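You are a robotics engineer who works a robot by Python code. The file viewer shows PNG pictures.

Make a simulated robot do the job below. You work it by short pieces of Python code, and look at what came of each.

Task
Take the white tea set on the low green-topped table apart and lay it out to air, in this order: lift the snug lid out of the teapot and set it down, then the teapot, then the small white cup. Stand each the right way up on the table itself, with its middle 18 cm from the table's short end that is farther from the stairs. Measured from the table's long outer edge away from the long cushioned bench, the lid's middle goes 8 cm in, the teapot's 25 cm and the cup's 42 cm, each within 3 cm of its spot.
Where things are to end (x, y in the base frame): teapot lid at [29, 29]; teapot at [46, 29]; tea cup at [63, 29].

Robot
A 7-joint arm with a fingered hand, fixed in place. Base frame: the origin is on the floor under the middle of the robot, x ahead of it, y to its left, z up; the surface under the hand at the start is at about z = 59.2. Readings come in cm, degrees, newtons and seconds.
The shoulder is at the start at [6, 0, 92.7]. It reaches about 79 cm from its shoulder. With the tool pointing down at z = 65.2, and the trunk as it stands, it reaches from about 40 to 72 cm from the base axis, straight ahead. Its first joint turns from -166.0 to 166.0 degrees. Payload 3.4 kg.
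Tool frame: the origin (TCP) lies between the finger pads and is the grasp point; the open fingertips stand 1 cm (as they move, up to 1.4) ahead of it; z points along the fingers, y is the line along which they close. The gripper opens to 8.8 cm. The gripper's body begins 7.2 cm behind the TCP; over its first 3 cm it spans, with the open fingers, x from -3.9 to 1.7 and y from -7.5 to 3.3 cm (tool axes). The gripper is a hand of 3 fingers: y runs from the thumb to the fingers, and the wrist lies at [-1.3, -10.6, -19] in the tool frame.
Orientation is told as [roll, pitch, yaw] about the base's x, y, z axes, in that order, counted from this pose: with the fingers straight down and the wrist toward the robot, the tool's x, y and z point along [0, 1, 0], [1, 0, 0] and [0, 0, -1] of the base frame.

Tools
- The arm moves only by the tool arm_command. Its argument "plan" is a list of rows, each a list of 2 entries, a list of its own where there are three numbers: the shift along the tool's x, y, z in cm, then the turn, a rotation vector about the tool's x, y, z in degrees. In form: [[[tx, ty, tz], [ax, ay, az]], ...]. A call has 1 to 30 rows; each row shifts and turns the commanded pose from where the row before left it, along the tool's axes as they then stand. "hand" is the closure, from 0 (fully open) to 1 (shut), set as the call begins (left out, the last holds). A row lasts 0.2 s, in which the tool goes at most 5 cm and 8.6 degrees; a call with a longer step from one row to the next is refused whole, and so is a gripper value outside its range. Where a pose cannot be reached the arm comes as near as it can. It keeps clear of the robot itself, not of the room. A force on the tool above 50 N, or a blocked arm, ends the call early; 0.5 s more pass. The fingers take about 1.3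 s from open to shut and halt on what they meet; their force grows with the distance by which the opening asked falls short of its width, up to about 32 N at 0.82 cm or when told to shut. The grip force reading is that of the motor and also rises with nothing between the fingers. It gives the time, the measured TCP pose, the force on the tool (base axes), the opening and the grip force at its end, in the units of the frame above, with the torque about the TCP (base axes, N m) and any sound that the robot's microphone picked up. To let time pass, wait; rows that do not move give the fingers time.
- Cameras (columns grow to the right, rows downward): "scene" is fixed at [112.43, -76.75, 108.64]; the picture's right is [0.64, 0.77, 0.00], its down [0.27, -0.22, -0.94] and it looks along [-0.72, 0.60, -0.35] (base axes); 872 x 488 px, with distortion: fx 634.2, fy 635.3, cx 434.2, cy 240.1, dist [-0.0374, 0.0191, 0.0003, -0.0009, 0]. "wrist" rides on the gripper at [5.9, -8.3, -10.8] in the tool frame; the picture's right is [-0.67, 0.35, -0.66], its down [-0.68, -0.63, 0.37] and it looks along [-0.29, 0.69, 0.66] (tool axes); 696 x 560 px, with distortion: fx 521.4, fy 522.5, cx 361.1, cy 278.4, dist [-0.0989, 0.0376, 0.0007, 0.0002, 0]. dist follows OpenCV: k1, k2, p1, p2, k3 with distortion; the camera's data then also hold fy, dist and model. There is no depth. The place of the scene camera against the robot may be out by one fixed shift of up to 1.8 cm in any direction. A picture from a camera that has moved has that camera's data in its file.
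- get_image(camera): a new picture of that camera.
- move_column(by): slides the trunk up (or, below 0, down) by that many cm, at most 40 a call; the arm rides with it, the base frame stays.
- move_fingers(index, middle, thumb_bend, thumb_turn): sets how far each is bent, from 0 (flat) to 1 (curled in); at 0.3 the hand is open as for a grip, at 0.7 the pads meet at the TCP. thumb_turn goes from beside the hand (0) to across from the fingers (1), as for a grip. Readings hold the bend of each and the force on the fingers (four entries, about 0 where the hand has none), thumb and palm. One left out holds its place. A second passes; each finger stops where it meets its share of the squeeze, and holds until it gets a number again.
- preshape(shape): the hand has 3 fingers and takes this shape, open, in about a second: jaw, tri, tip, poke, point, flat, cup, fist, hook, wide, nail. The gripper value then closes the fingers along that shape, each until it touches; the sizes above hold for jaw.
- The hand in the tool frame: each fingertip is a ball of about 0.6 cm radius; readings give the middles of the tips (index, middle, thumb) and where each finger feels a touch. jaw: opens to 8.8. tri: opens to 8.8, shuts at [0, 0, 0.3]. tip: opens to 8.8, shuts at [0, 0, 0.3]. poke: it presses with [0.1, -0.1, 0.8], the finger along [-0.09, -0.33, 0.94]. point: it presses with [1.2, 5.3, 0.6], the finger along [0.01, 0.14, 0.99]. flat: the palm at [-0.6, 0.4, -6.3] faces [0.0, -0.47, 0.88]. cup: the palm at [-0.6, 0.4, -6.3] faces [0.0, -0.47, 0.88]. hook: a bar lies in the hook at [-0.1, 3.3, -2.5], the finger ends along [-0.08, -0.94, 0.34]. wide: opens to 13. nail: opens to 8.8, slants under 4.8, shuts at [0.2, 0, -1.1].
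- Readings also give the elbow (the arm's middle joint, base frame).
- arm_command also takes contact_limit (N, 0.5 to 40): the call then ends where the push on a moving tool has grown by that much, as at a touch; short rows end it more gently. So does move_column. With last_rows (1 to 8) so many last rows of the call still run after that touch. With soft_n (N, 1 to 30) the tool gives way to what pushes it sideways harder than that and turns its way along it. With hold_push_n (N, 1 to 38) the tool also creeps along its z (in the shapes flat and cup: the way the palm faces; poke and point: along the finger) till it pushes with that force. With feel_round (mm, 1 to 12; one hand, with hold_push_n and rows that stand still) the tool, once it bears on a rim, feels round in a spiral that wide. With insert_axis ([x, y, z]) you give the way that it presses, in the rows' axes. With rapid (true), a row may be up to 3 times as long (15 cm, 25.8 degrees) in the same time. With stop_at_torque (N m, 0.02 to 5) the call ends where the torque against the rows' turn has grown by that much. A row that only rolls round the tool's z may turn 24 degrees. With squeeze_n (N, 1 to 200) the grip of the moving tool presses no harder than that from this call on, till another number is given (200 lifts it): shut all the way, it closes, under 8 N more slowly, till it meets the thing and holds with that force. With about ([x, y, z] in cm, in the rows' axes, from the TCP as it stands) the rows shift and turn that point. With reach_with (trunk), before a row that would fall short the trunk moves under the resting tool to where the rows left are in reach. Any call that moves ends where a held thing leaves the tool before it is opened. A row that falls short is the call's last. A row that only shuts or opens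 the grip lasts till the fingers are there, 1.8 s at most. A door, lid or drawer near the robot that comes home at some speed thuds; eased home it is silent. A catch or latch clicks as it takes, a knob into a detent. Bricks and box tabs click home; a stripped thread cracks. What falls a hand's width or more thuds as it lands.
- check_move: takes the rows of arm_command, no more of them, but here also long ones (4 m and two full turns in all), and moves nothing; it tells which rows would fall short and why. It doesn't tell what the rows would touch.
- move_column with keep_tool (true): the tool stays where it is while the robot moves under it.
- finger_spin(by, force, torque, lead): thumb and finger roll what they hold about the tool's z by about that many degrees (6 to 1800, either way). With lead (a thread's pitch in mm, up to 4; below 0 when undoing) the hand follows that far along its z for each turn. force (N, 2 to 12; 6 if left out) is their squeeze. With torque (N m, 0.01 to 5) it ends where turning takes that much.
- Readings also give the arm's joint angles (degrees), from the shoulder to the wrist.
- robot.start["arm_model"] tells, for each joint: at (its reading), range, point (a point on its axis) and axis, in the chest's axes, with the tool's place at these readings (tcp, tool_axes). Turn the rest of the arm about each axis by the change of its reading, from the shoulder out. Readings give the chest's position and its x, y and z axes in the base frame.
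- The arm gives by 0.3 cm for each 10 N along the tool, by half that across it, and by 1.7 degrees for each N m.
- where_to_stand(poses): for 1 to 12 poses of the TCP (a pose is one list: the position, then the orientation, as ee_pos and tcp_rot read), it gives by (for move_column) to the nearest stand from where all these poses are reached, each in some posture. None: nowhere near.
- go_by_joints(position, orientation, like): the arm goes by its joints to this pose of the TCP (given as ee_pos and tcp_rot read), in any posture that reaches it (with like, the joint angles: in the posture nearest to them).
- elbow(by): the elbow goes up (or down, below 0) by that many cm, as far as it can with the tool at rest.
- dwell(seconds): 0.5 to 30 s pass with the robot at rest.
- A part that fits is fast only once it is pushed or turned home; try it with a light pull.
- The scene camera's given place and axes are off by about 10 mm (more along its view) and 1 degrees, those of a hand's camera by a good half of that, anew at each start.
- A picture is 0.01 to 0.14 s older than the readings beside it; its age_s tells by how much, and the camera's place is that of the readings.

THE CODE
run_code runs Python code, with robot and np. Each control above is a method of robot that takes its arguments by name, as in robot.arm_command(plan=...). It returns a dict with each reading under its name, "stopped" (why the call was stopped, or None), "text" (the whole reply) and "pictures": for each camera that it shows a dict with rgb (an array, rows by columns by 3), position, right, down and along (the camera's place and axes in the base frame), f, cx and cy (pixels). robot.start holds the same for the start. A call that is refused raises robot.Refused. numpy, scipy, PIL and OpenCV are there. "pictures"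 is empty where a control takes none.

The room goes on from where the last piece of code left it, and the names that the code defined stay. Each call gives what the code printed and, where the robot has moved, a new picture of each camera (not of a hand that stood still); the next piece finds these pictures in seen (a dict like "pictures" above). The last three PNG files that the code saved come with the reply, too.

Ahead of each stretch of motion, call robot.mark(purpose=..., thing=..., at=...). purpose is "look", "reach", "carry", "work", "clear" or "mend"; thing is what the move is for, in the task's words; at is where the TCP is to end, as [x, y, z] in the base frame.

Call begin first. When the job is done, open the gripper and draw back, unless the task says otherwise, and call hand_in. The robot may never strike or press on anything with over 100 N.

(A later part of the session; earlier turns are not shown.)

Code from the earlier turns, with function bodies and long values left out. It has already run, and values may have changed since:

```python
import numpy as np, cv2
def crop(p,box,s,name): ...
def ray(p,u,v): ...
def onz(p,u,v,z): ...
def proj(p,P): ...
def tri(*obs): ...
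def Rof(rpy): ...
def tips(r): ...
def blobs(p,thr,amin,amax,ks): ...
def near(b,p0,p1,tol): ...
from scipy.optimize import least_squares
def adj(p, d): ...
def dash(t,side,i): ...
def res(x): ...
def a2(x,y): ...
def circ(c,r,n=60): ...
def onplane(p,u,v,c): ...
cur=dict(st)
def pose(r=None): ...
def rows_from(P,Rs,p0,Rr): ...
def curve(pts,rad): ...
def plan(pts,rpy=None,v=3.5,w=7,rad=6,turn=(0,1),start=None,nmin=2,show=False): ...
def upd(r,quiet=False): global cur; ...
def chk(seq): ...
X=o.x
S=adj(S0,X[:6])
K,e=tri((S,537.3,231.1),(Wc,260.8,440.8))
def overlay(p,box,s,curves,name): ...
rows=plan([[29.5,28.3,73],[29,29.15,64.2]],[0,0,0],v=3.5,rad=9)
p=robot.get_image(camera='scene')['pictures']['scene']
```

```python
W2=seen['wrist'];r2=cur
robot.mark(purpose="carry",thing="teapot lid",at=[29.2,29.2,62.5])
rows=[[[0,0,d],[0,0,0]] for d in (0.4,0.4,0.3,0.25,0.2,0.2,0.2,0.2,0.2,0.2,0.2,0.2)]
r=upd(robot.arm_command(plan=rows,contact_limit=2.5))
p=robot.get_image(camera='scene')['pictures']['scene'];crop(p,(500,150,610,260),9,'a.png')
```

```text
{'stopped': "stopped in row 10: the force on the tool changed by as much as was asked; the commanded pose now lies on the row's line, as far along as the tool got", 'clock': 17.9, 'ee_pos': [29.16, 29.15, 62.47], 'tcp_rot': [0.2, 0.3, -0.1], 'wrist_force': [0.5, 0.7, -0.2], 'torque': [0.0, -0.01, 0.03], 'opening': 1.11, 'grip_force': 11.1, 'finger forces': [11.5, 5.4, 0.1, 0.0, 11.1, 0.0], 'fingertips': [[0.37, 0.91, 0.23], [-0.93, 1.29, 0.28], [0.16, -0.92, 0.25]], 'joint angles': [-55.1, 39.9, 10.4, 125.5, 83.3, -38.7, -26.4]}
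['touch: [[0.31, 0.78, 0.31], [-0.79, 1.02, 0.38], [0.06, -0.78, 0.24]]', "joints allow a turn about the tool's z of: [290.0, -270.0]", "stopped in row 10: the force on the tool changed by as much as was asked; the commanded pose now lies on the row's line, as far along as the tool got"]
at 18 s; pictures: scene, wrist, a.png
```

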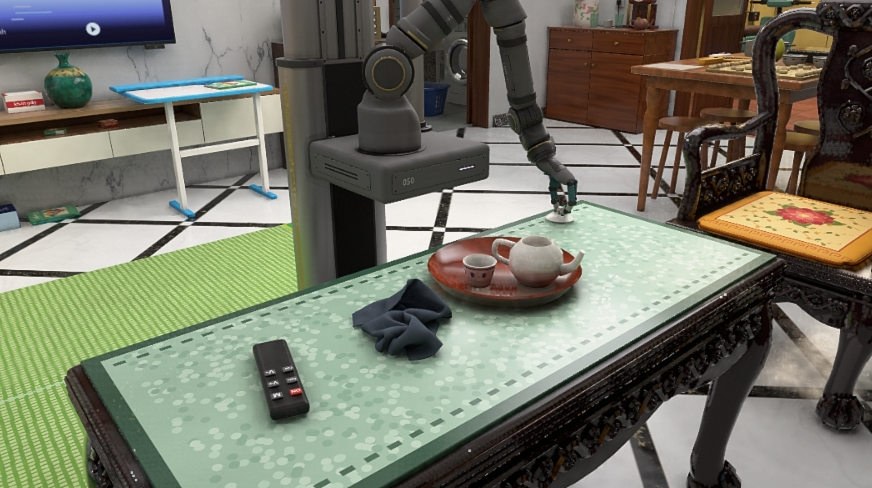

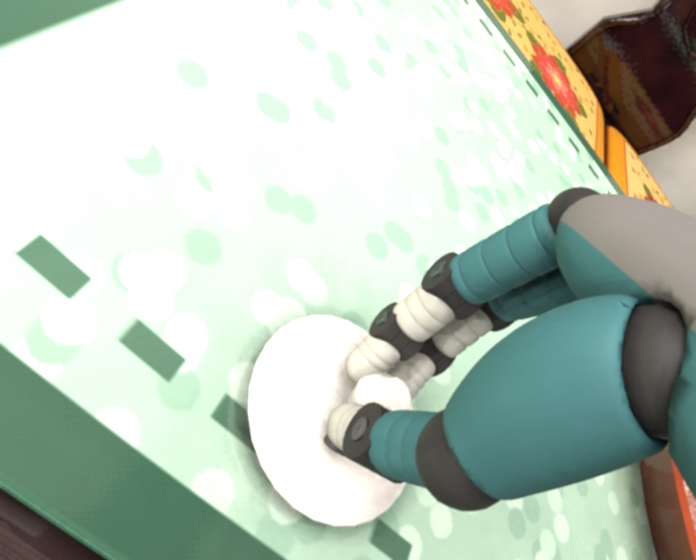

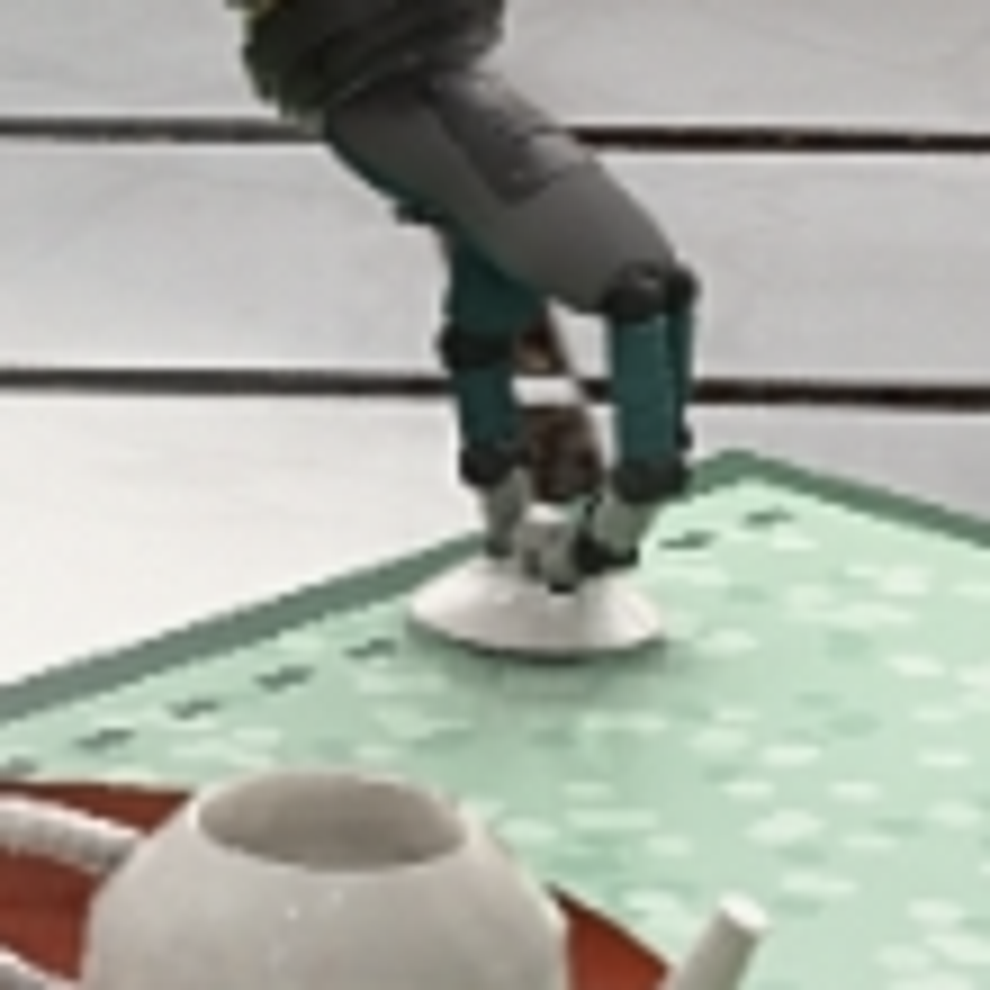

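```python
robot.mark(purpose="clear",thing="teapot lid",at=[29.2,29.2,66])
r=upd(robot.arm_command(plan=[[[0,0,0],[0,0,0]]],hand=0.55))
rows=plan([[29.5,29,76],[47,3,78],[48.1,-0.3,74]],[0,0,-69.5],v=4,rad=9,turn=(0.15,0.9))
print(len(rows),robot.check_move(plan=rows)['text'])
```

```text
{'stopped': None, 'clock': 19.4, 'ee_pos': [29.16, 29.31, 62.52], 'tcp_rot': [0.2, 0.3, -0.1], 'wrist_force': [-0.1, -0.3, 1.3], 'torque': [-0.02, 0.03, 0.0], 'opening': 4.08, 'grip_force': 0.0, 'finger forces': [0.0, 0.1, 0.0, 0.0, 0.0, 0.0], 'fingertips': [[0.43, 2.6, 0.24], [-0.88, 2.46, 0.34], [0.03, -2.74, 0.18]], 'joint angles': [-55.1, 40.1, 10.4, 125.3, 83.2, -38.7, -26.4]}
['mean force: [-0.07, 0.03, 0.19]', "joints allow a turn about the tool's z of: [290.0, -270.0]"]
18 every row is in reach
fingertips at the last pose, as now bent (base frame): [[49.3, -2.7, 73.7], [48.0, -3.1, 73.6], [47.0, 2.2, 73.7]]
at 19 s; pictures: scene, wrist
```

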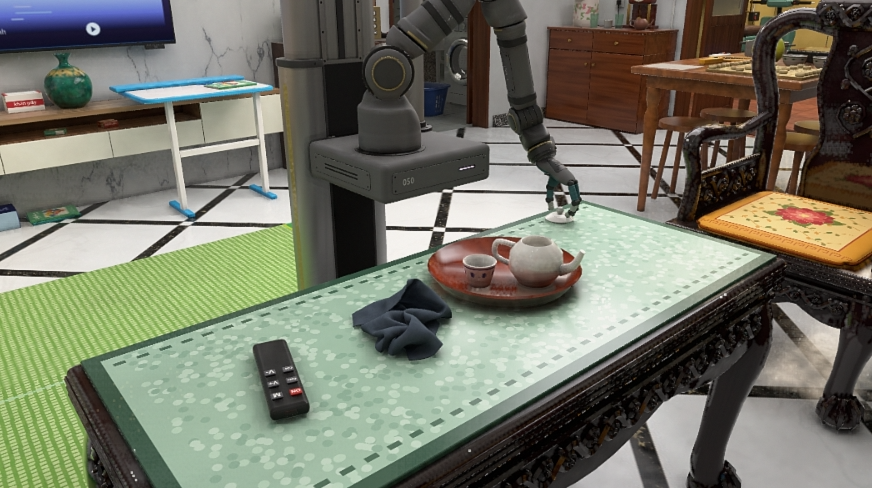

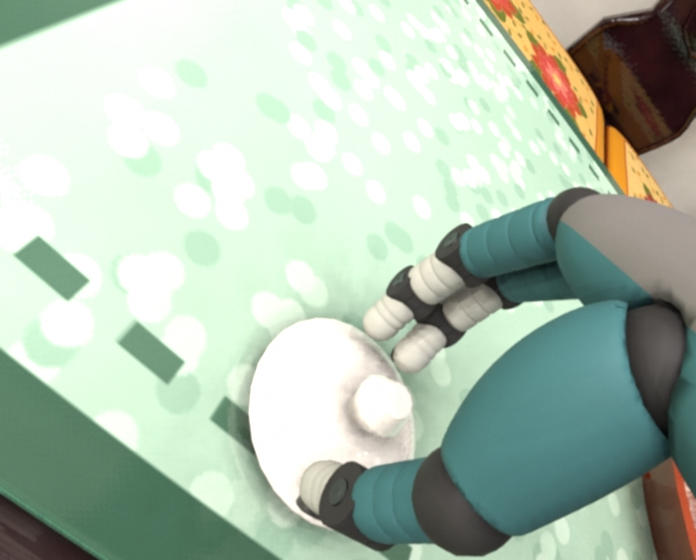

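```python
robot.mark(purpose="reach",thing="teapot",at=[48.1,-0.4,64])
rows=plan([[29.5,29,76],[47,2,78],[48.2,-0.4,72]],[0,0,-69.5],v=4,rad=9,turn=(0.15,0.9))
r=upd(robot.arm_command(plan=rows,hand=0.0))
if not r['stopped']: r=upd(robot.preshape(shape='wide'))
p=robot.get_image(camera='scene')['pictures']['scene'];crop(p,(470,150,620,300),7,'a.png')
```

```text
{'stopped': None, 'clock': 23.4, 'ee_pos': [47.99, -0.6, 72.07], 'tcp_rot': [0.3, -0.1, -69.7], 'wrist_force': [-0.2, 0.0, -0.6], 'torque': [0.01, 0.0, 0.01], 'opening': 8.23, 'grip_force': 0.1, 'finger forces': [0.0, 0.0, 0.0, 0.1, 0.0, 0.1], 'fingertips': [[0.47, 5.0, 0.23], [-1.01, 5.03, 0.33], [-0.04, -5.0, 0.14]], 'joint angles': [-19.2, 30.8, -6.6, 111.2, 129.6, -45.6, -57.8]}
["joints allow a turn about the tool's z of: [270.0, -40.0]"]
{'stopped': None, 'clock': 24.3, 'ee_pos': [47.99, -0.57, 72.07], 'tcp_rot': [0.3, -0.1, -69.7], 'wrist_force': [0.2, -0.2, 0.6], 'torque': [-0.01, 0.0, 0.01], 'opening': 12.84, 'grip_force': 0.0, 'finger forces': [0.0, 0.0, 0.0, 0.0, 0.0, 0.1], 'fingertips': [[0.54, 7.04, -1.18], [-0.97, 7.01, -0.99], [0.06, -7.04, -1.15]], 'joint angles': [-19.2, 30.8, -6.6, 111.2, 129.6, -45.5, -57.7]}
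at 24 s; pictures: scene, wrist, a.png
```

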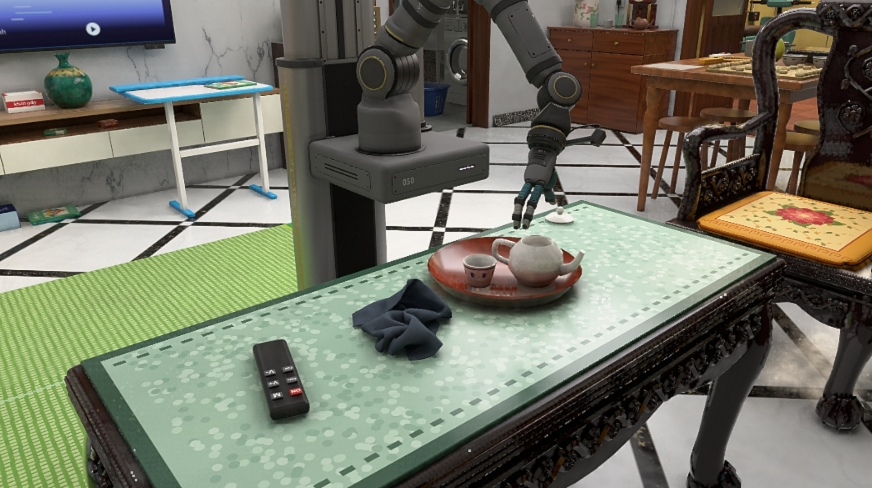

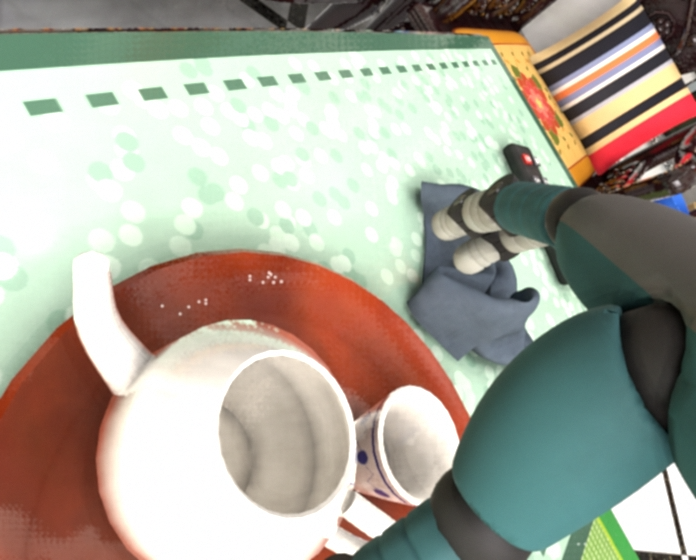

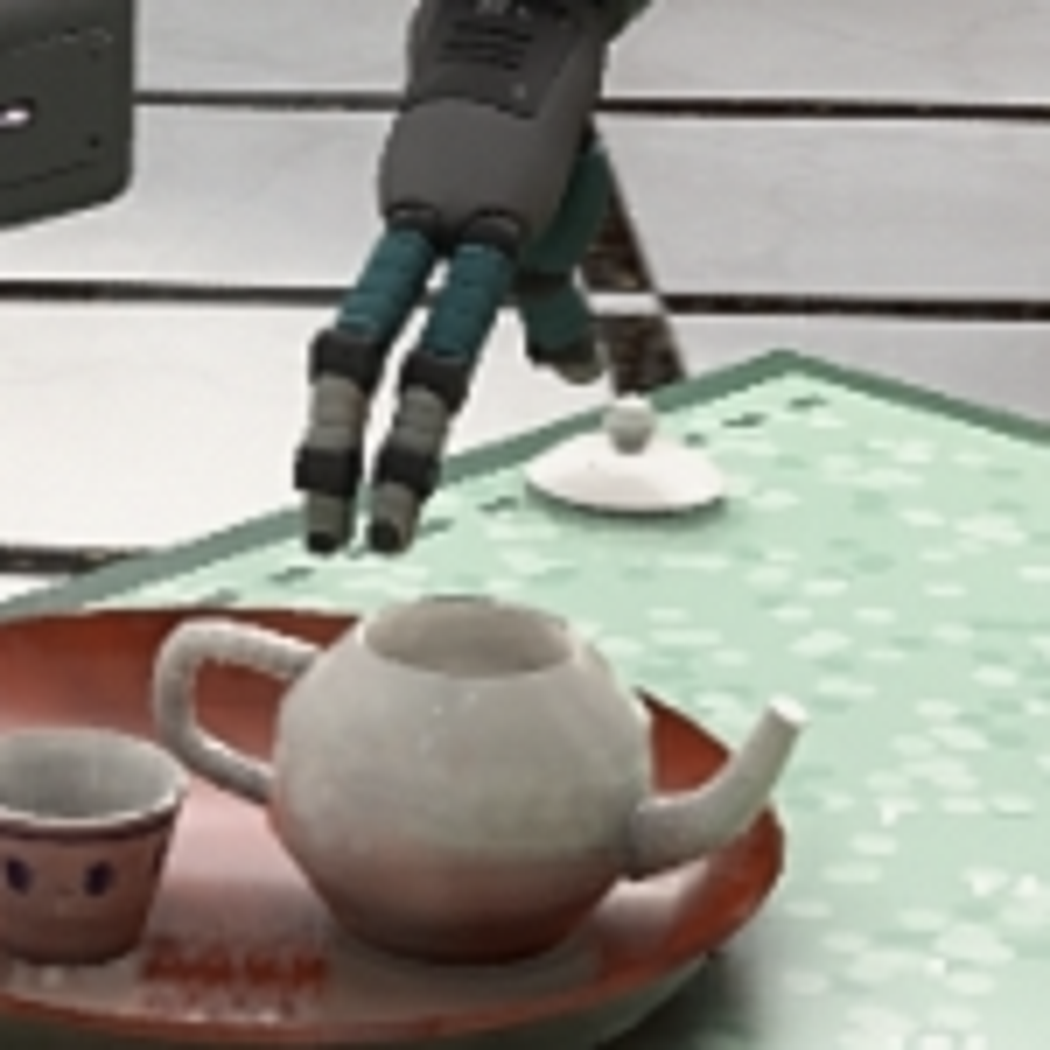

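```python
W3=seen['wrist'];r3=cur;Wc3=adj(W3,X[6:12]);S3=adj(seen['scene'],X[:6])
b3=blobs(W3,0.2,15,700,23);d3=near(b3,(42,107),(400,68),6);print(np.array([onz(Wc3,u,v,X[17]) for u,v,a in d3]).T);print(dash(X[12:],1,range(11,24)).T)
print('spout',tri((S,*a2(1172,322)),(Wc3,91,260)))
CU=np.array([42.9,-8.6,64.8])
cs=[circ(K+[0,0,z],r) for r,z in [(4.7,-5.7),(4.55,-3.9),(2.95,-1.9),(2.65,-1.9)]]+[circ(CU,2.85)]
overlay(S3,(455,225,590,300),10,cs,'a.png');overlay(Wc3,(60,240,480,560),3,cs,'b.png')
```

```text
[[ 65.87  65.85  65.83  65.81  65.79  65.79  65.75  65.75  65.73  65.71
   65.67  65.67]
 [ -3.46  -6.62  -9.79 -12.92 -16.09 -19.19 -22.34 -25.48 -28.55 -31.72
  -34.8  -37.85]
 [ 59.84  59.84  59.84  59.84  59.84  59.84  59.84  59.84  59.84  59.84
   59.84  59.84]]
[[ 65.82  65.83  65.84  65.85  65.86  65.87  65.88  65.89  65.91  65.92
   65.93  65.94  65.95]
 [  6.29   3.16   0.02  -3.12  -6.26  -9.4  -12.53 -15.67 -18.81 -21.95
  -25.09 -28.22 -31.36]
 [ 59.84  59.84  59.84  59.84  59.84  59.84  59.84  59.84  59.84  59.84
   59.84  59.84  59.84]]
spout (array([55.6 ,  2.06, 67.89]), [np.float64(0.07), np.float64(0.07)])
at 24 s; pictures: a.png, b.png
```

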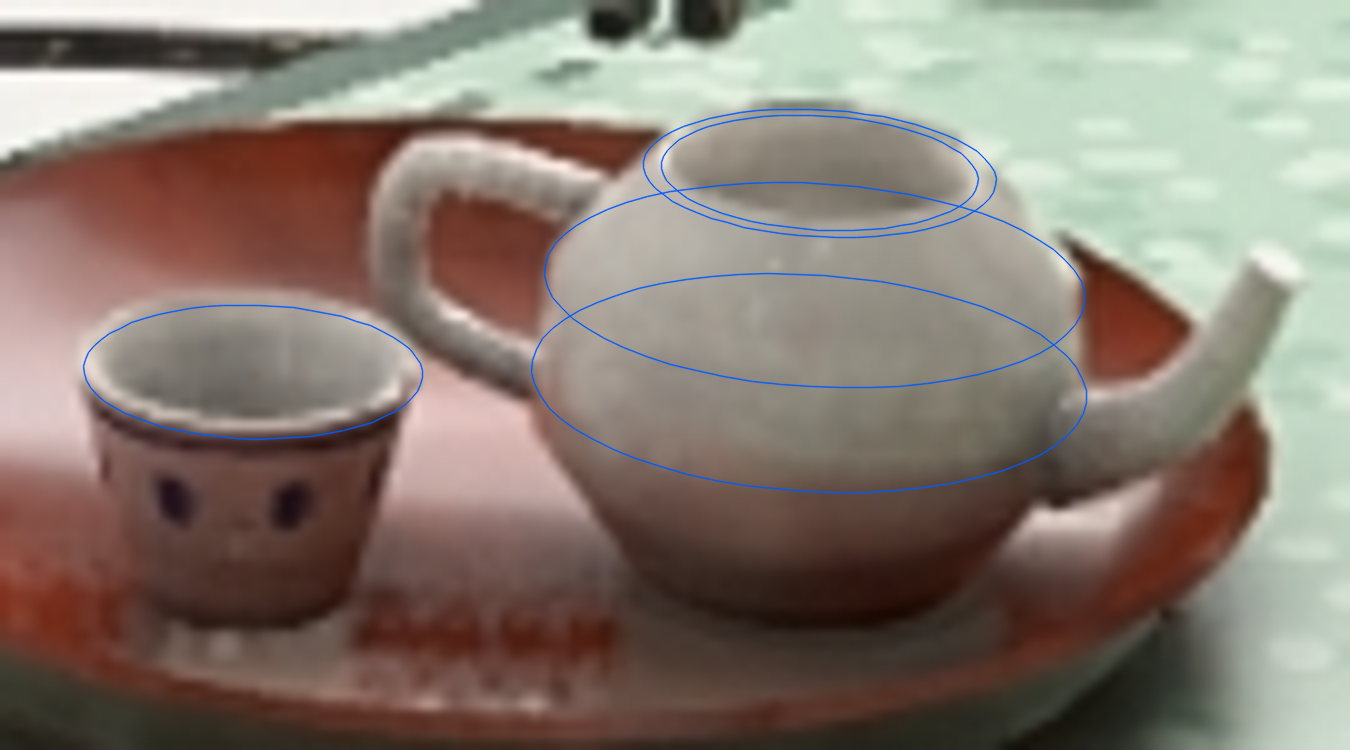

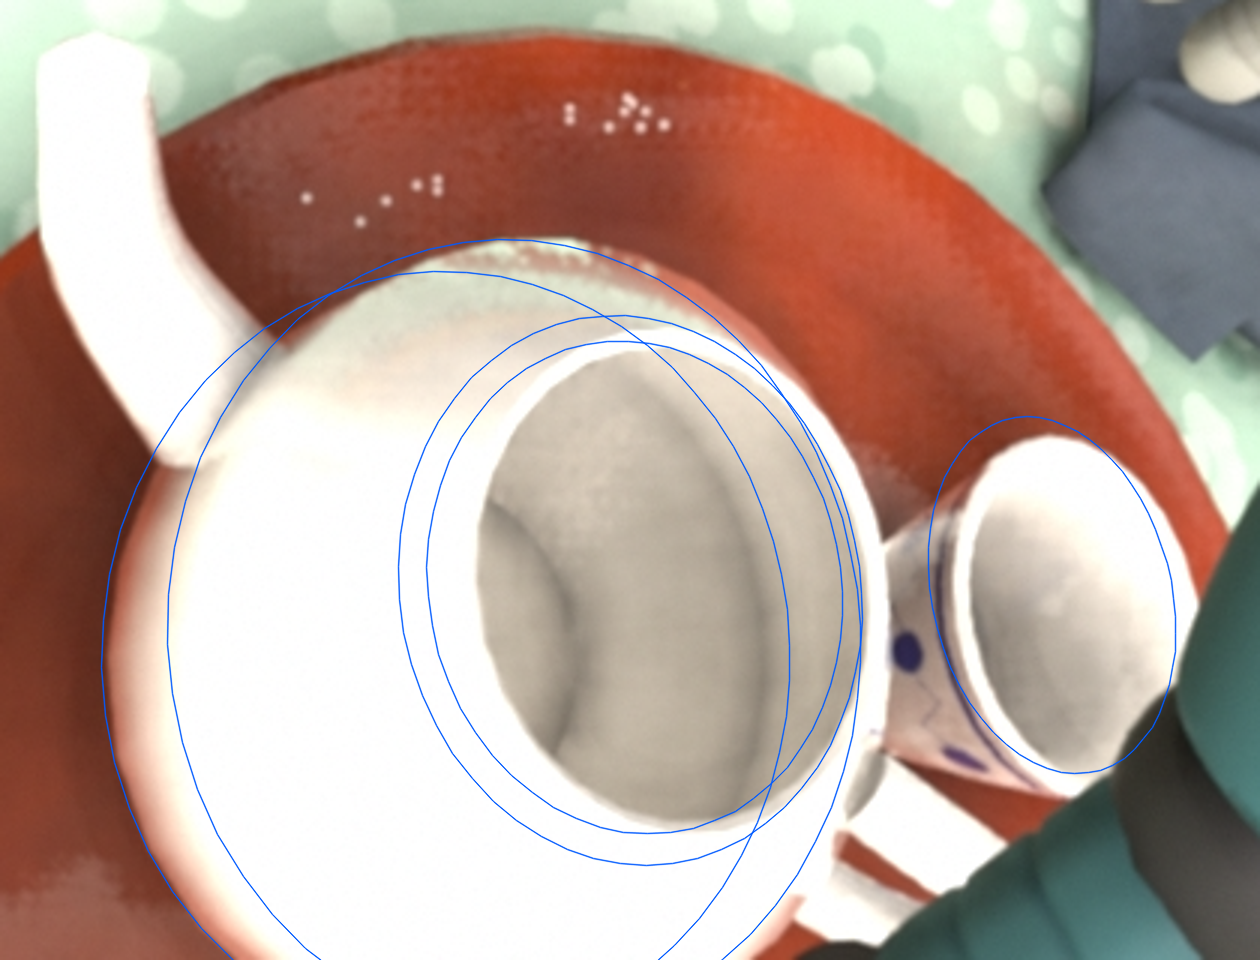

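```python
robot.mark(purpose="reach",thing="teapot",at=[48.25,-0.45,63.9])
rows=plan([[48.25,-0.45,63.9]],[0,0,-70],v=1.5)
r=upd(robot.arm_command(plan=rows,contact_limit=4))
if not r['stopped']:
    r=upd(robot.arm_command(plan=[[[0,0,0],[0,0,0]]],hand=1.0,squeeze_n=18))
p=robot.get_image(camera='scene')['pictures']['scene'];crop(p,(470,170,620,310),7,'a.png')
```

```text
{'stopped': None, 'clock': 28.1, 'ee_pos': [48.32, -0.42, 63.82], 'tcp_rot': [0.0, 0.4, -69.9], 'wrist_force': [0.9, -0.5, 0.5], 'torque': [-0.04, -0.01, 0.01], 'opening': 13.04, 'grip_force': 0.0, 'finger forces': [0.1, 0.0, 0.1, 0.1, 0.0, 0.1], 'fingertips': [[0.53, 7.01, -1.25], [-1.05, 7.04, -1.14], [0.05, -7.18, -1.31]], 'joint angles': [-21.5, 45.4, -9.1, 106.8, 125.7, -38.1, -48.2]}
["joints allow a turn about the tool's z of: [270.0, -30.0]"]
{'stopped': None, 'clock': 30.2, 'ee_pos': [48.36, -0.49, 64.08], 'tcp_rot': [0.0, 0.1, -69.9], 'wrist_force': [1.1, -2.7, 3.9], 'torque': [-0.07, -0.04, -0.01], 'opening': 9.5, 'grip_force': 15.9, 'finger forces': [4.7, 1.4, 0.1, 0.0, 3.5, 0.1], 'fingertips': [[0.5, 5.45, -0.04], [-0.91, 4.57, 0.33], [0.01, -5.87, -0.44]], 'joint angles': [-21.6, 45.4, -9.3, 106.8, 125.7, -38.2, -48.2]}
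['mean force: [0.42, -0.65, 1.12]', 'touch: [[0.57, 3.83, -2.23], [-0.88, 4.05, 0.33], [-0.06, -3.15, -3.95]]', "joints allow a turn about the tool's z of: [270.0, -30.0]"]
at 30 s; pictures: scene, wrist, a.png
```

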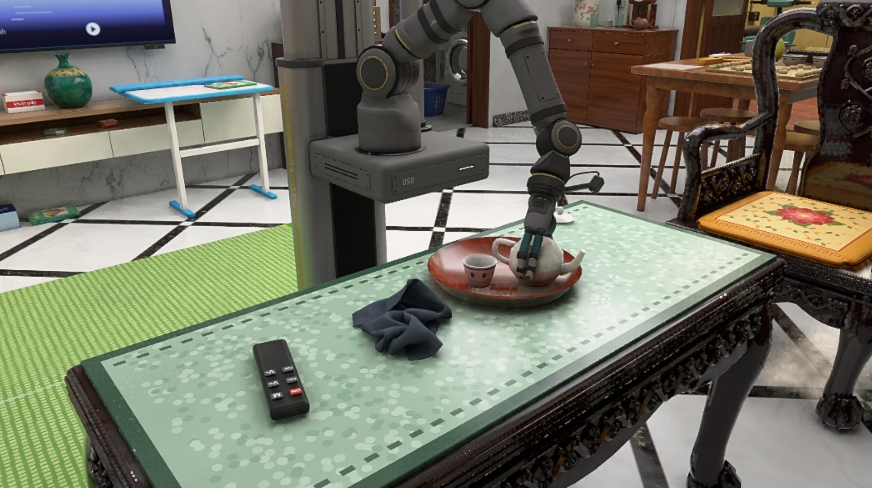

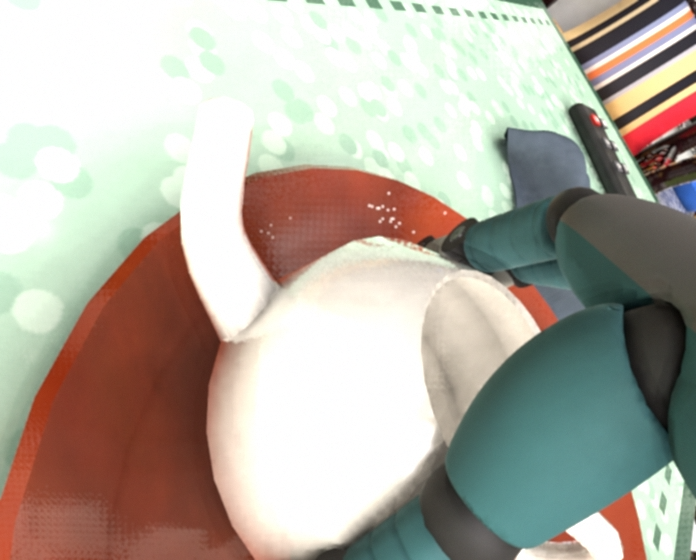

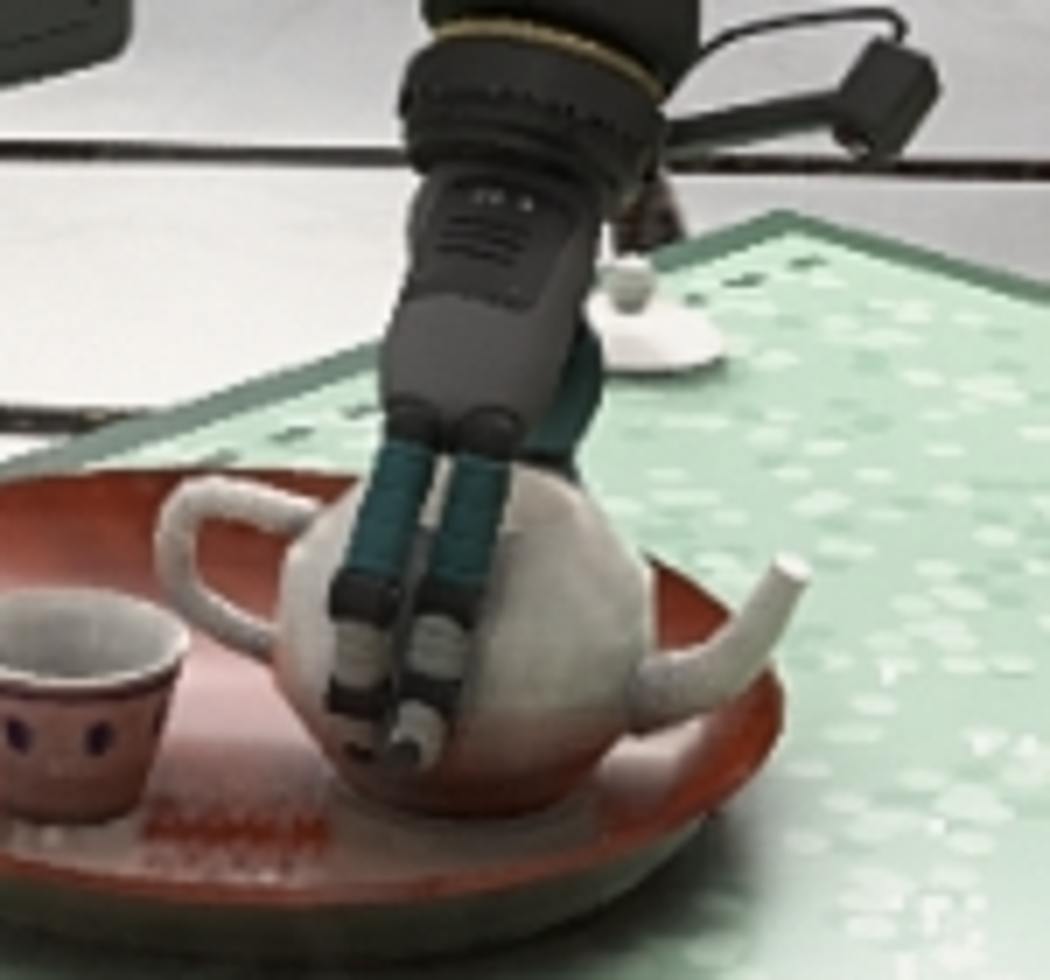

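```python
robot.mark(purpose="carry",thing="teapot",at=[48.3,-0.45,66.3])
rows=[[[0,0,-d],[0,0,0]] for d in (0.15,0.2,0.25,0.3,0.35,0.4,0.4,0.3,0.15,0,0)]
r=upd(robot.arm_command(plan=rows))
p=robot.get_image(camera='scene')['pictures']['scene'];crop(p,(470,170,620,310),7,'a.png')
```

```text
{'stopped': None, 'clock': 32.6, 'ee_pos': [48.32, -0.43, 66.23], 'tcp_rot': [0.0, 0.3, -69.9], 'wrist_force': [-0.3, -0.8, -2.9], 'torque': [0.01, -0.06, -0.01], 'opening': 9.03, 'grip_force': 17.9, 'finger forces': [24.9, 6.1, 0.0, 0.0, 30.0, 0.0], 'fingertips': [[0.65, 5.08, 0.2], [-0.9, 4.38, 0.37], [-0.13, -5.22, -0.07]], 'joint angles': [-20.6, 41.2, -8.1, 108.2, 126.8, -40.2, -51.1]}
['mean force: [-0.55, -0.34, -1.96]', 'touch: [[0.67, 3.77, -1.92], [-0.9, 3.9, 0.43], [0.01, -4.63, -1.97]]', "joints allow a turn about the tool's z of: [270.0, -30.0]"]
at 33 s; pictures: scene, wrist, a.png
```

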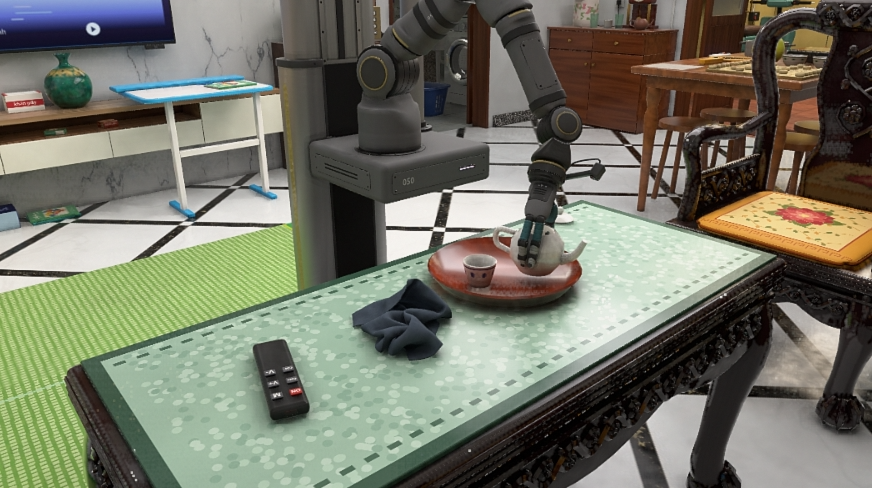

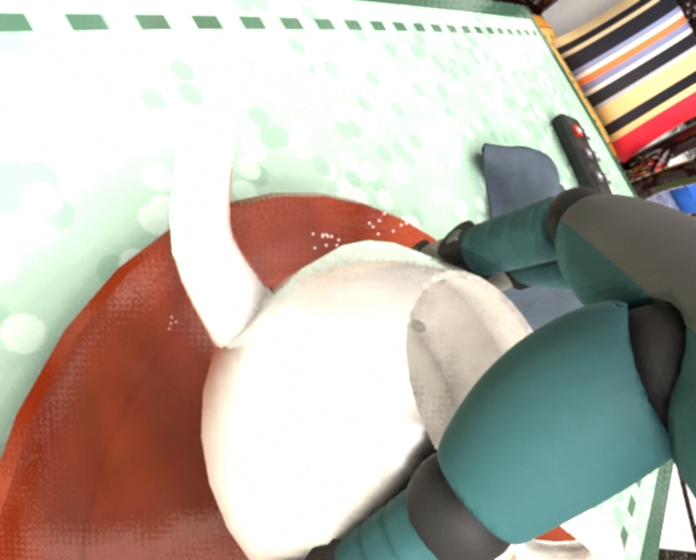

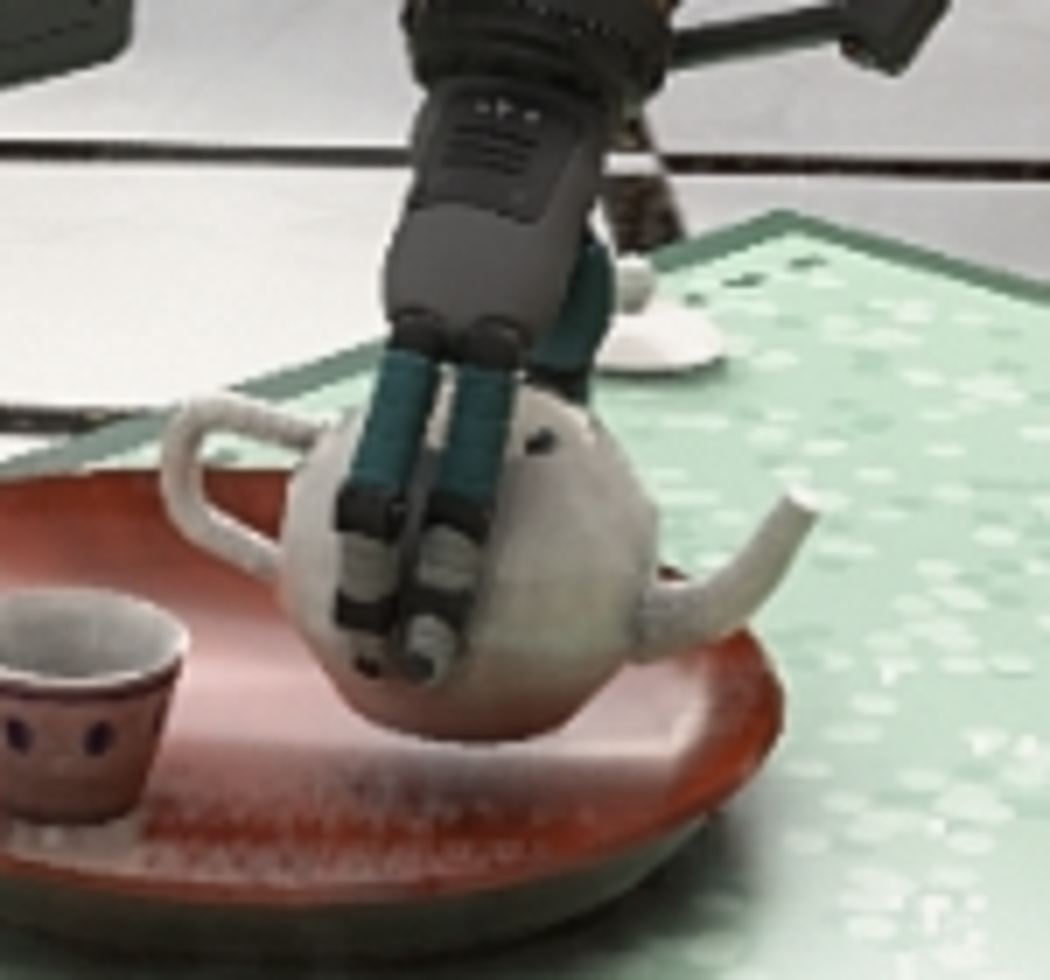

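```python
robot.mark(purpose="carry",thing="teapot",at=[46.4,28.9,63.5])
rows=plan([[48.3,0,73],[46.5,27.5,72],[46.4,28.9,65]],[0,0,-42],v=3,rad=7,turn=(0.15,0.85))
c=robot.check_move(plan=rows)['text'];print(len(rows),c)
if c.startswith('every'):
    r=upd(robot.arm_command(plan=rows))
    p=robot.get_image(camera='scene')['pictures']['scene'];crop(p,(540,150,690,290),7,'a.png')
```

```text
17 every row is in reach
fingertips at the last pose, as now bent (base frame): [[50.7, 26.0, 64.8], [49.1, 25.3, 64.6], [42.5, 32.5, 65.1]]
{'stopped': None, 'clock': 36.4, 'ee_pos': [46.39, 28.87, 65.07], 'tcp_rot': [-0.1, -0.2, -42.1], 'wrist_force': [-0.2, 0.1, -1.2], 'torque': [-0.02, -0.07, 0.03], 'opening': 9.07, 'grip_force': 17.7, 'finger forces': [26.0, 6.4, 0.1, 0.0, 31.6, 0.0], 'fingertips': [[0.47, 5.11, 0.05], [-0.83, 4.38, 0.52], [0.12, -5.29, 0.01]], 'joint angles': [-43.6, 56.2, 5.8, 80.9, 126.9, -56.6, -55.1]}
['touch: [[0.6, 3.9, -1.76], [-0.93, 3.94, 0.51], [0.18, -4.63, -1.83]]', "joints allow a turn about the tool's z of: [50.0, -190.0]"]
at 36 s; pictures: scene, wrist, a.png
```

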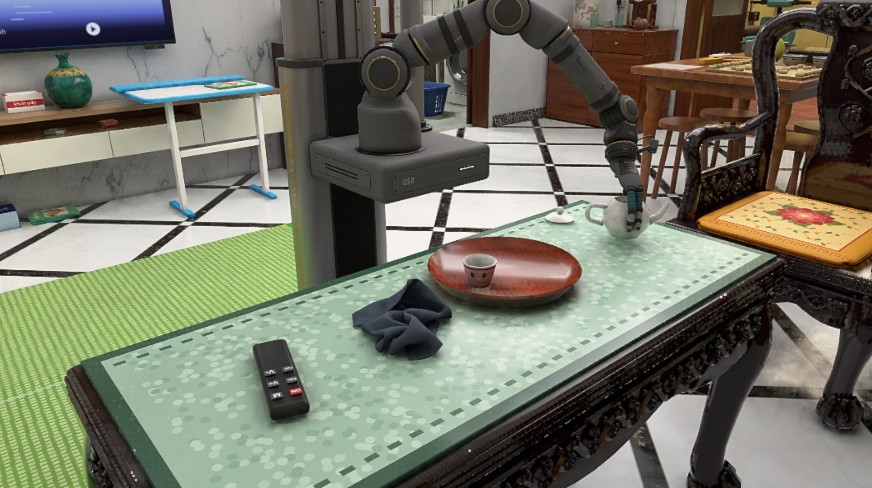

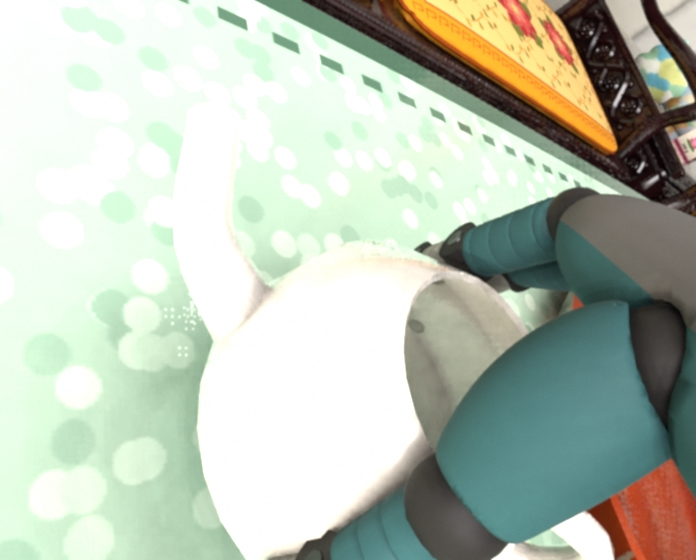

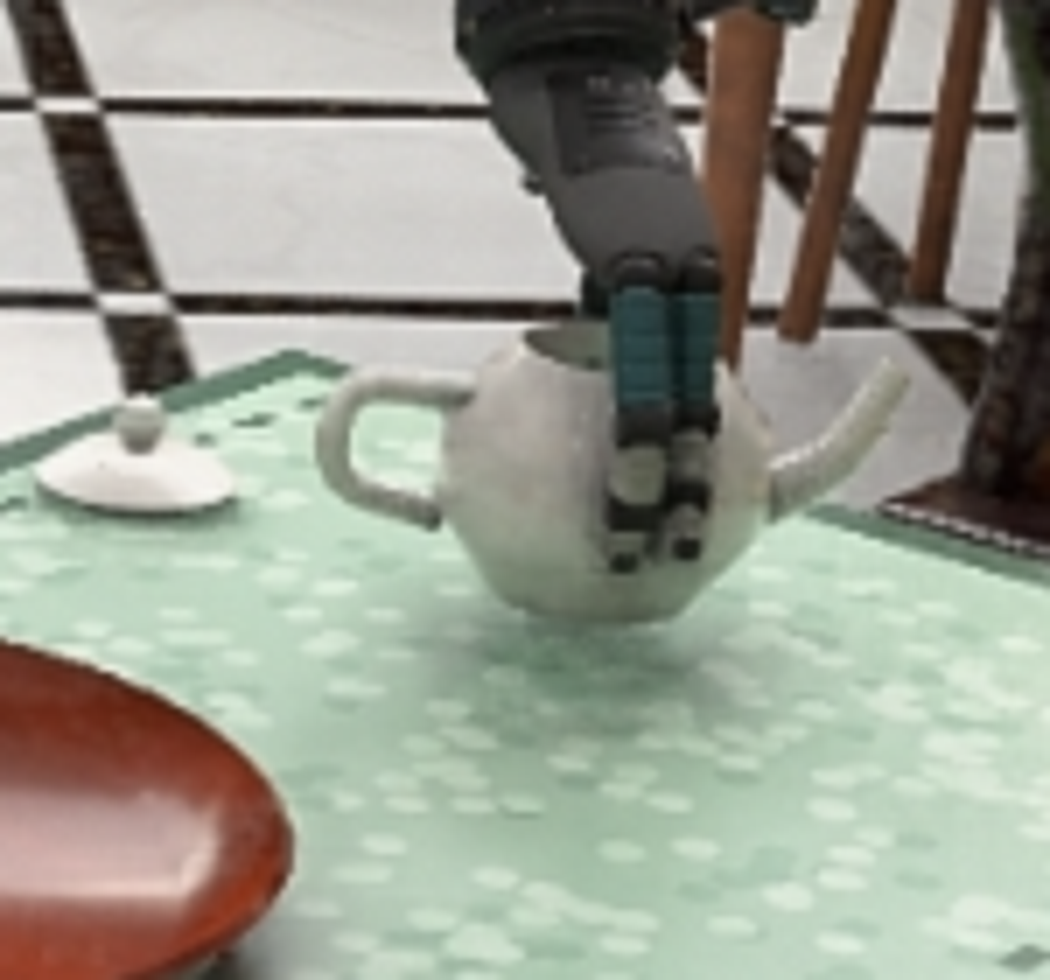

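```python
robot.mark(purpose="carry",thing="teapot",at=[46.4,28.9,63.3])
rows=[[[0,0,d],[0,0,0]] for d in (0.35,0.35,0.3,0.25,0.2,0.2,0.2,0.2,0.2,0.2,0.2,0.2,0.2)]
r=upd(robot.arm_command(plan=rows,contact_limit=3.5))
p=robot.get_image(camera='scene')['pictures']['scene'];crop(p,(540,150,690,290),7,'a.png')
```

```text
{'stopped': "stopped in row 7: the force on the tool changed by as much as was asked; the commanded pose now lies on the row's line, as far along as the tool got", 'clock': 38.4, 'ee_pos': [46.56, 28.91, 63.64], 'tcp_rot': [0.0, 0.1, -42.0], 'wrist_force': [-0.5, -0.4, -0.1], 'torque': [0.04, 0.03, 0.02], 'opening': 8.87, 'grip_force': 18.3, 'finger forces': [28.6, 7.4, 0.0, 0.1, 36.1, 0.0], 'fingertips': [[0.59, 5.13, 0.23], [-0.83, 4.38, 0.52], [0.03, -5.49, -0.08]], 'joint angles': [-43.8, 58.4, 5.8, 79.8, 126.1, -55.8, -53.9]}
['touch: [[0.67, 3.87, -1.9], [-0.93, 4.06, 0.53], [0.09, -4.65, -1.89]]', "joints allow a turn about the tool's z of: [50.0, -190.0]", "stopped in row 7: the force on the tool changed by as much as was asked; the commanded pose now lies on the row's line, as far along as the tool got"]
at 38 s; pictures: scene, wrist, a.png
```

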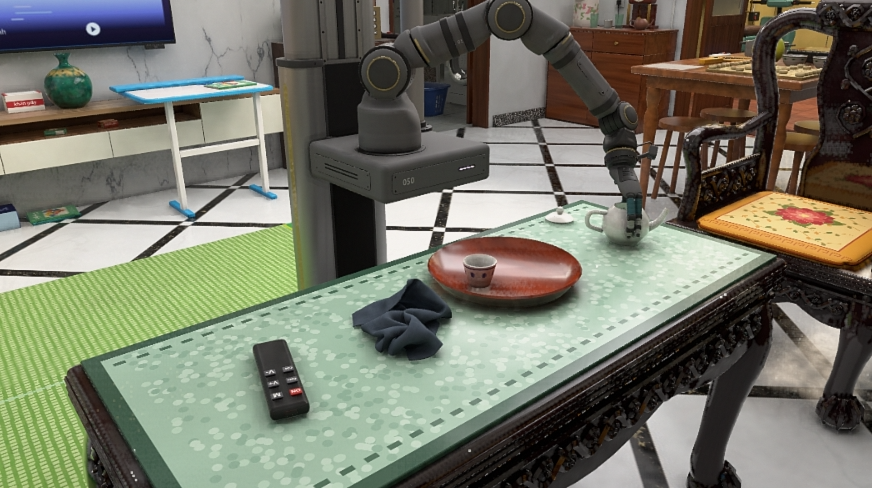

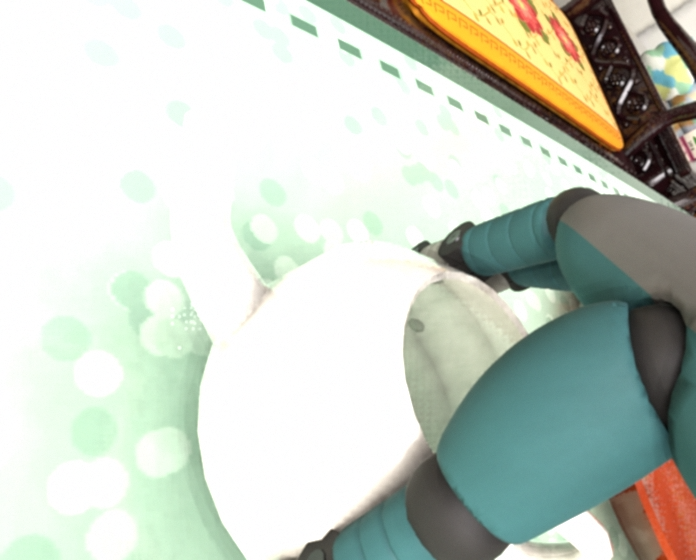

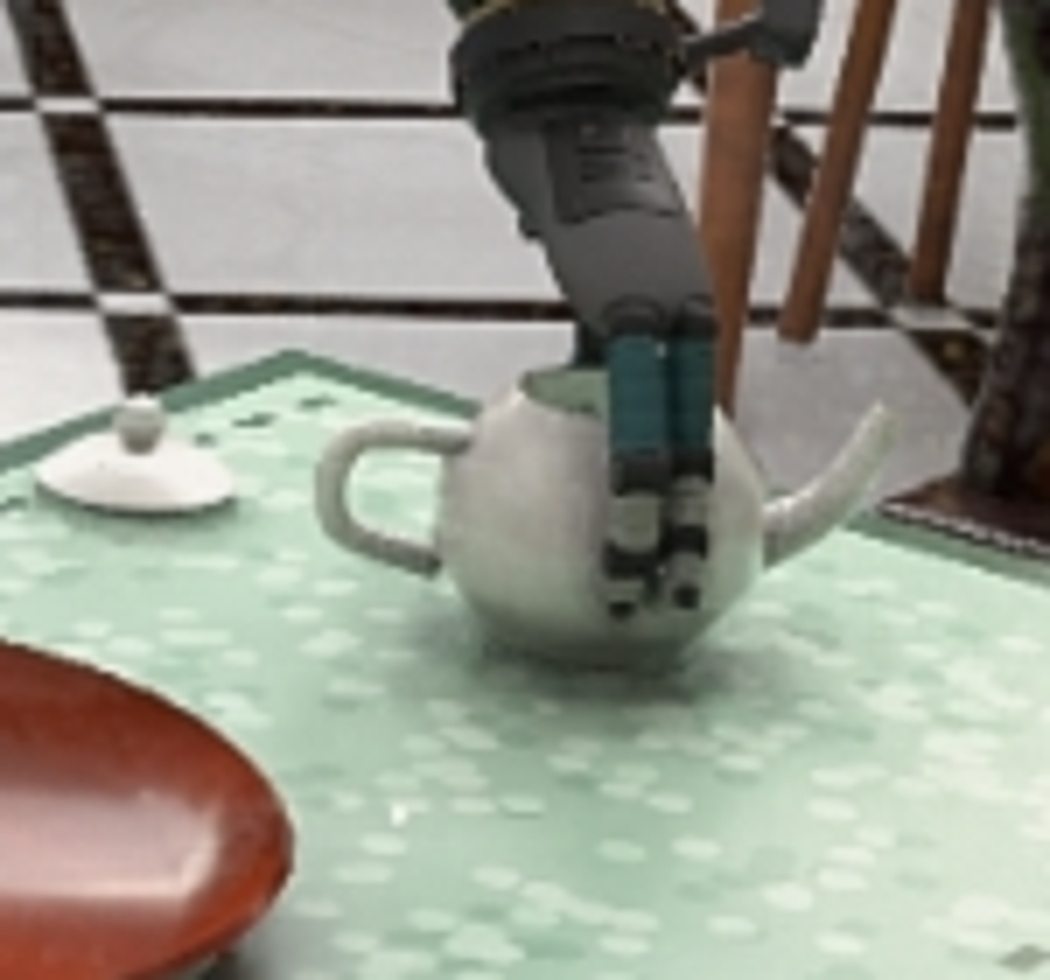

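```python
robot.mark(purpose="clear",thing="teapot",at=[46.5,28.9,73])
r=upd(robot.arm_command(plan=[[[0,0,0],[0,0,0]]],hand=0.0))
ptsW=[(60+x/3-.5,240+y/3-.5) for x,y in [(1050,435),(1110,455),(1160,520),(1195,600),(990,460),(960,520),(953,590),(965,670),(1000,745),(1060,792)]]
ptsS=[(455+x/10-.5,225+y/10-.5) for x,y in [(78,355),(120,310),(240,288),(360,310),(418,362),(370,408),(255,428),(130,405)]]
def rimres(x,obs):
    c=circ(x[:3],x[3],720);out=[]
    for p,pts,s in obs:
        uv=proj(p,c)
        out+=[np.min(np.linalg.norm(uv-q,axis=1))/s for q in np.array(pts)]
    return out
o=least_squares(rimres,[42.6,-8.7,65,2.85],args=([(Wc3,ptsW,2),(S3,ptsS,.5)],),diff_step=1e-3);print(o.x,o.cost);CU=o.x[:3]
rows=plan([[46.5,28.9,75],[43,-6,75],[CU[0],CU[1]+.15,69]],[0,0,-10],v=4,rad=7,turn=(0.2,0.9))
print(len(rows),robot.check_move(plan=rows)['text'])
chk([([46.5,28.9,75],[0,0,-42]),([42.6,-8.6,72],[0,0,-10]),([42.6,-8.6,63.5],[0,0,-10]),([43,-8,73],[0,0,-10]),([62,22,72],[0,0,20]),([63,29,68],[0,0,22]),([63,29,62.3],[0,0,22]),([62,28,74],[0,0,22])])
p=robot.get_image(camera='scene')['pictures']['scene'];crop(p,(540,150,690,290),7,'a.png')
```

```text
{'stopped': None, 'clock': 39.8, 'ee_pos': [46.57, 28.91, 63.66], 'tcp_rot': [-0.1, 0.0, -42.0], 'wrist_force': [-0.2, -1.0, 0.4], 'torque': [0.03, 0.01, 0.0], 'opening': 12.95, 'grip_force': 0.1, 'finger forces': [0.0, 0.1, 0.0, 0.0, 0.1, 0.0], 'fingertips': [[0.56, 7.2, -1.33], [-0.88, 6.99, -1.0], [0.03, -7.08, -1.33]], 'joint angles': [-43.8, 58.4, 5.8, 79.7, 126.1, -55.9, -54.0]}
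['mean force: [0.0, -0.21, -0.18]', "joints allow a turn about the tool's z of: [50.0, -190.0]"]
[42.55 -8.54 64.97  2.86] 6.361626186175748
17 every row is in reach
fingertips at the last pose, as now bent (base frame): [[49.5, -9.1, 70.4], [49.1, -10.4, 70.2], [35.3, -7.0, 70.4]]
every row is in reach
fingertips at the last pose, as now bent (base frame): [[68.4, 31.2, 75.3], [68.7, 29.8, 75.1], [55.3, 25.4, 75.3]]
at 40 s; pictures: scene, wrist, a.png
```

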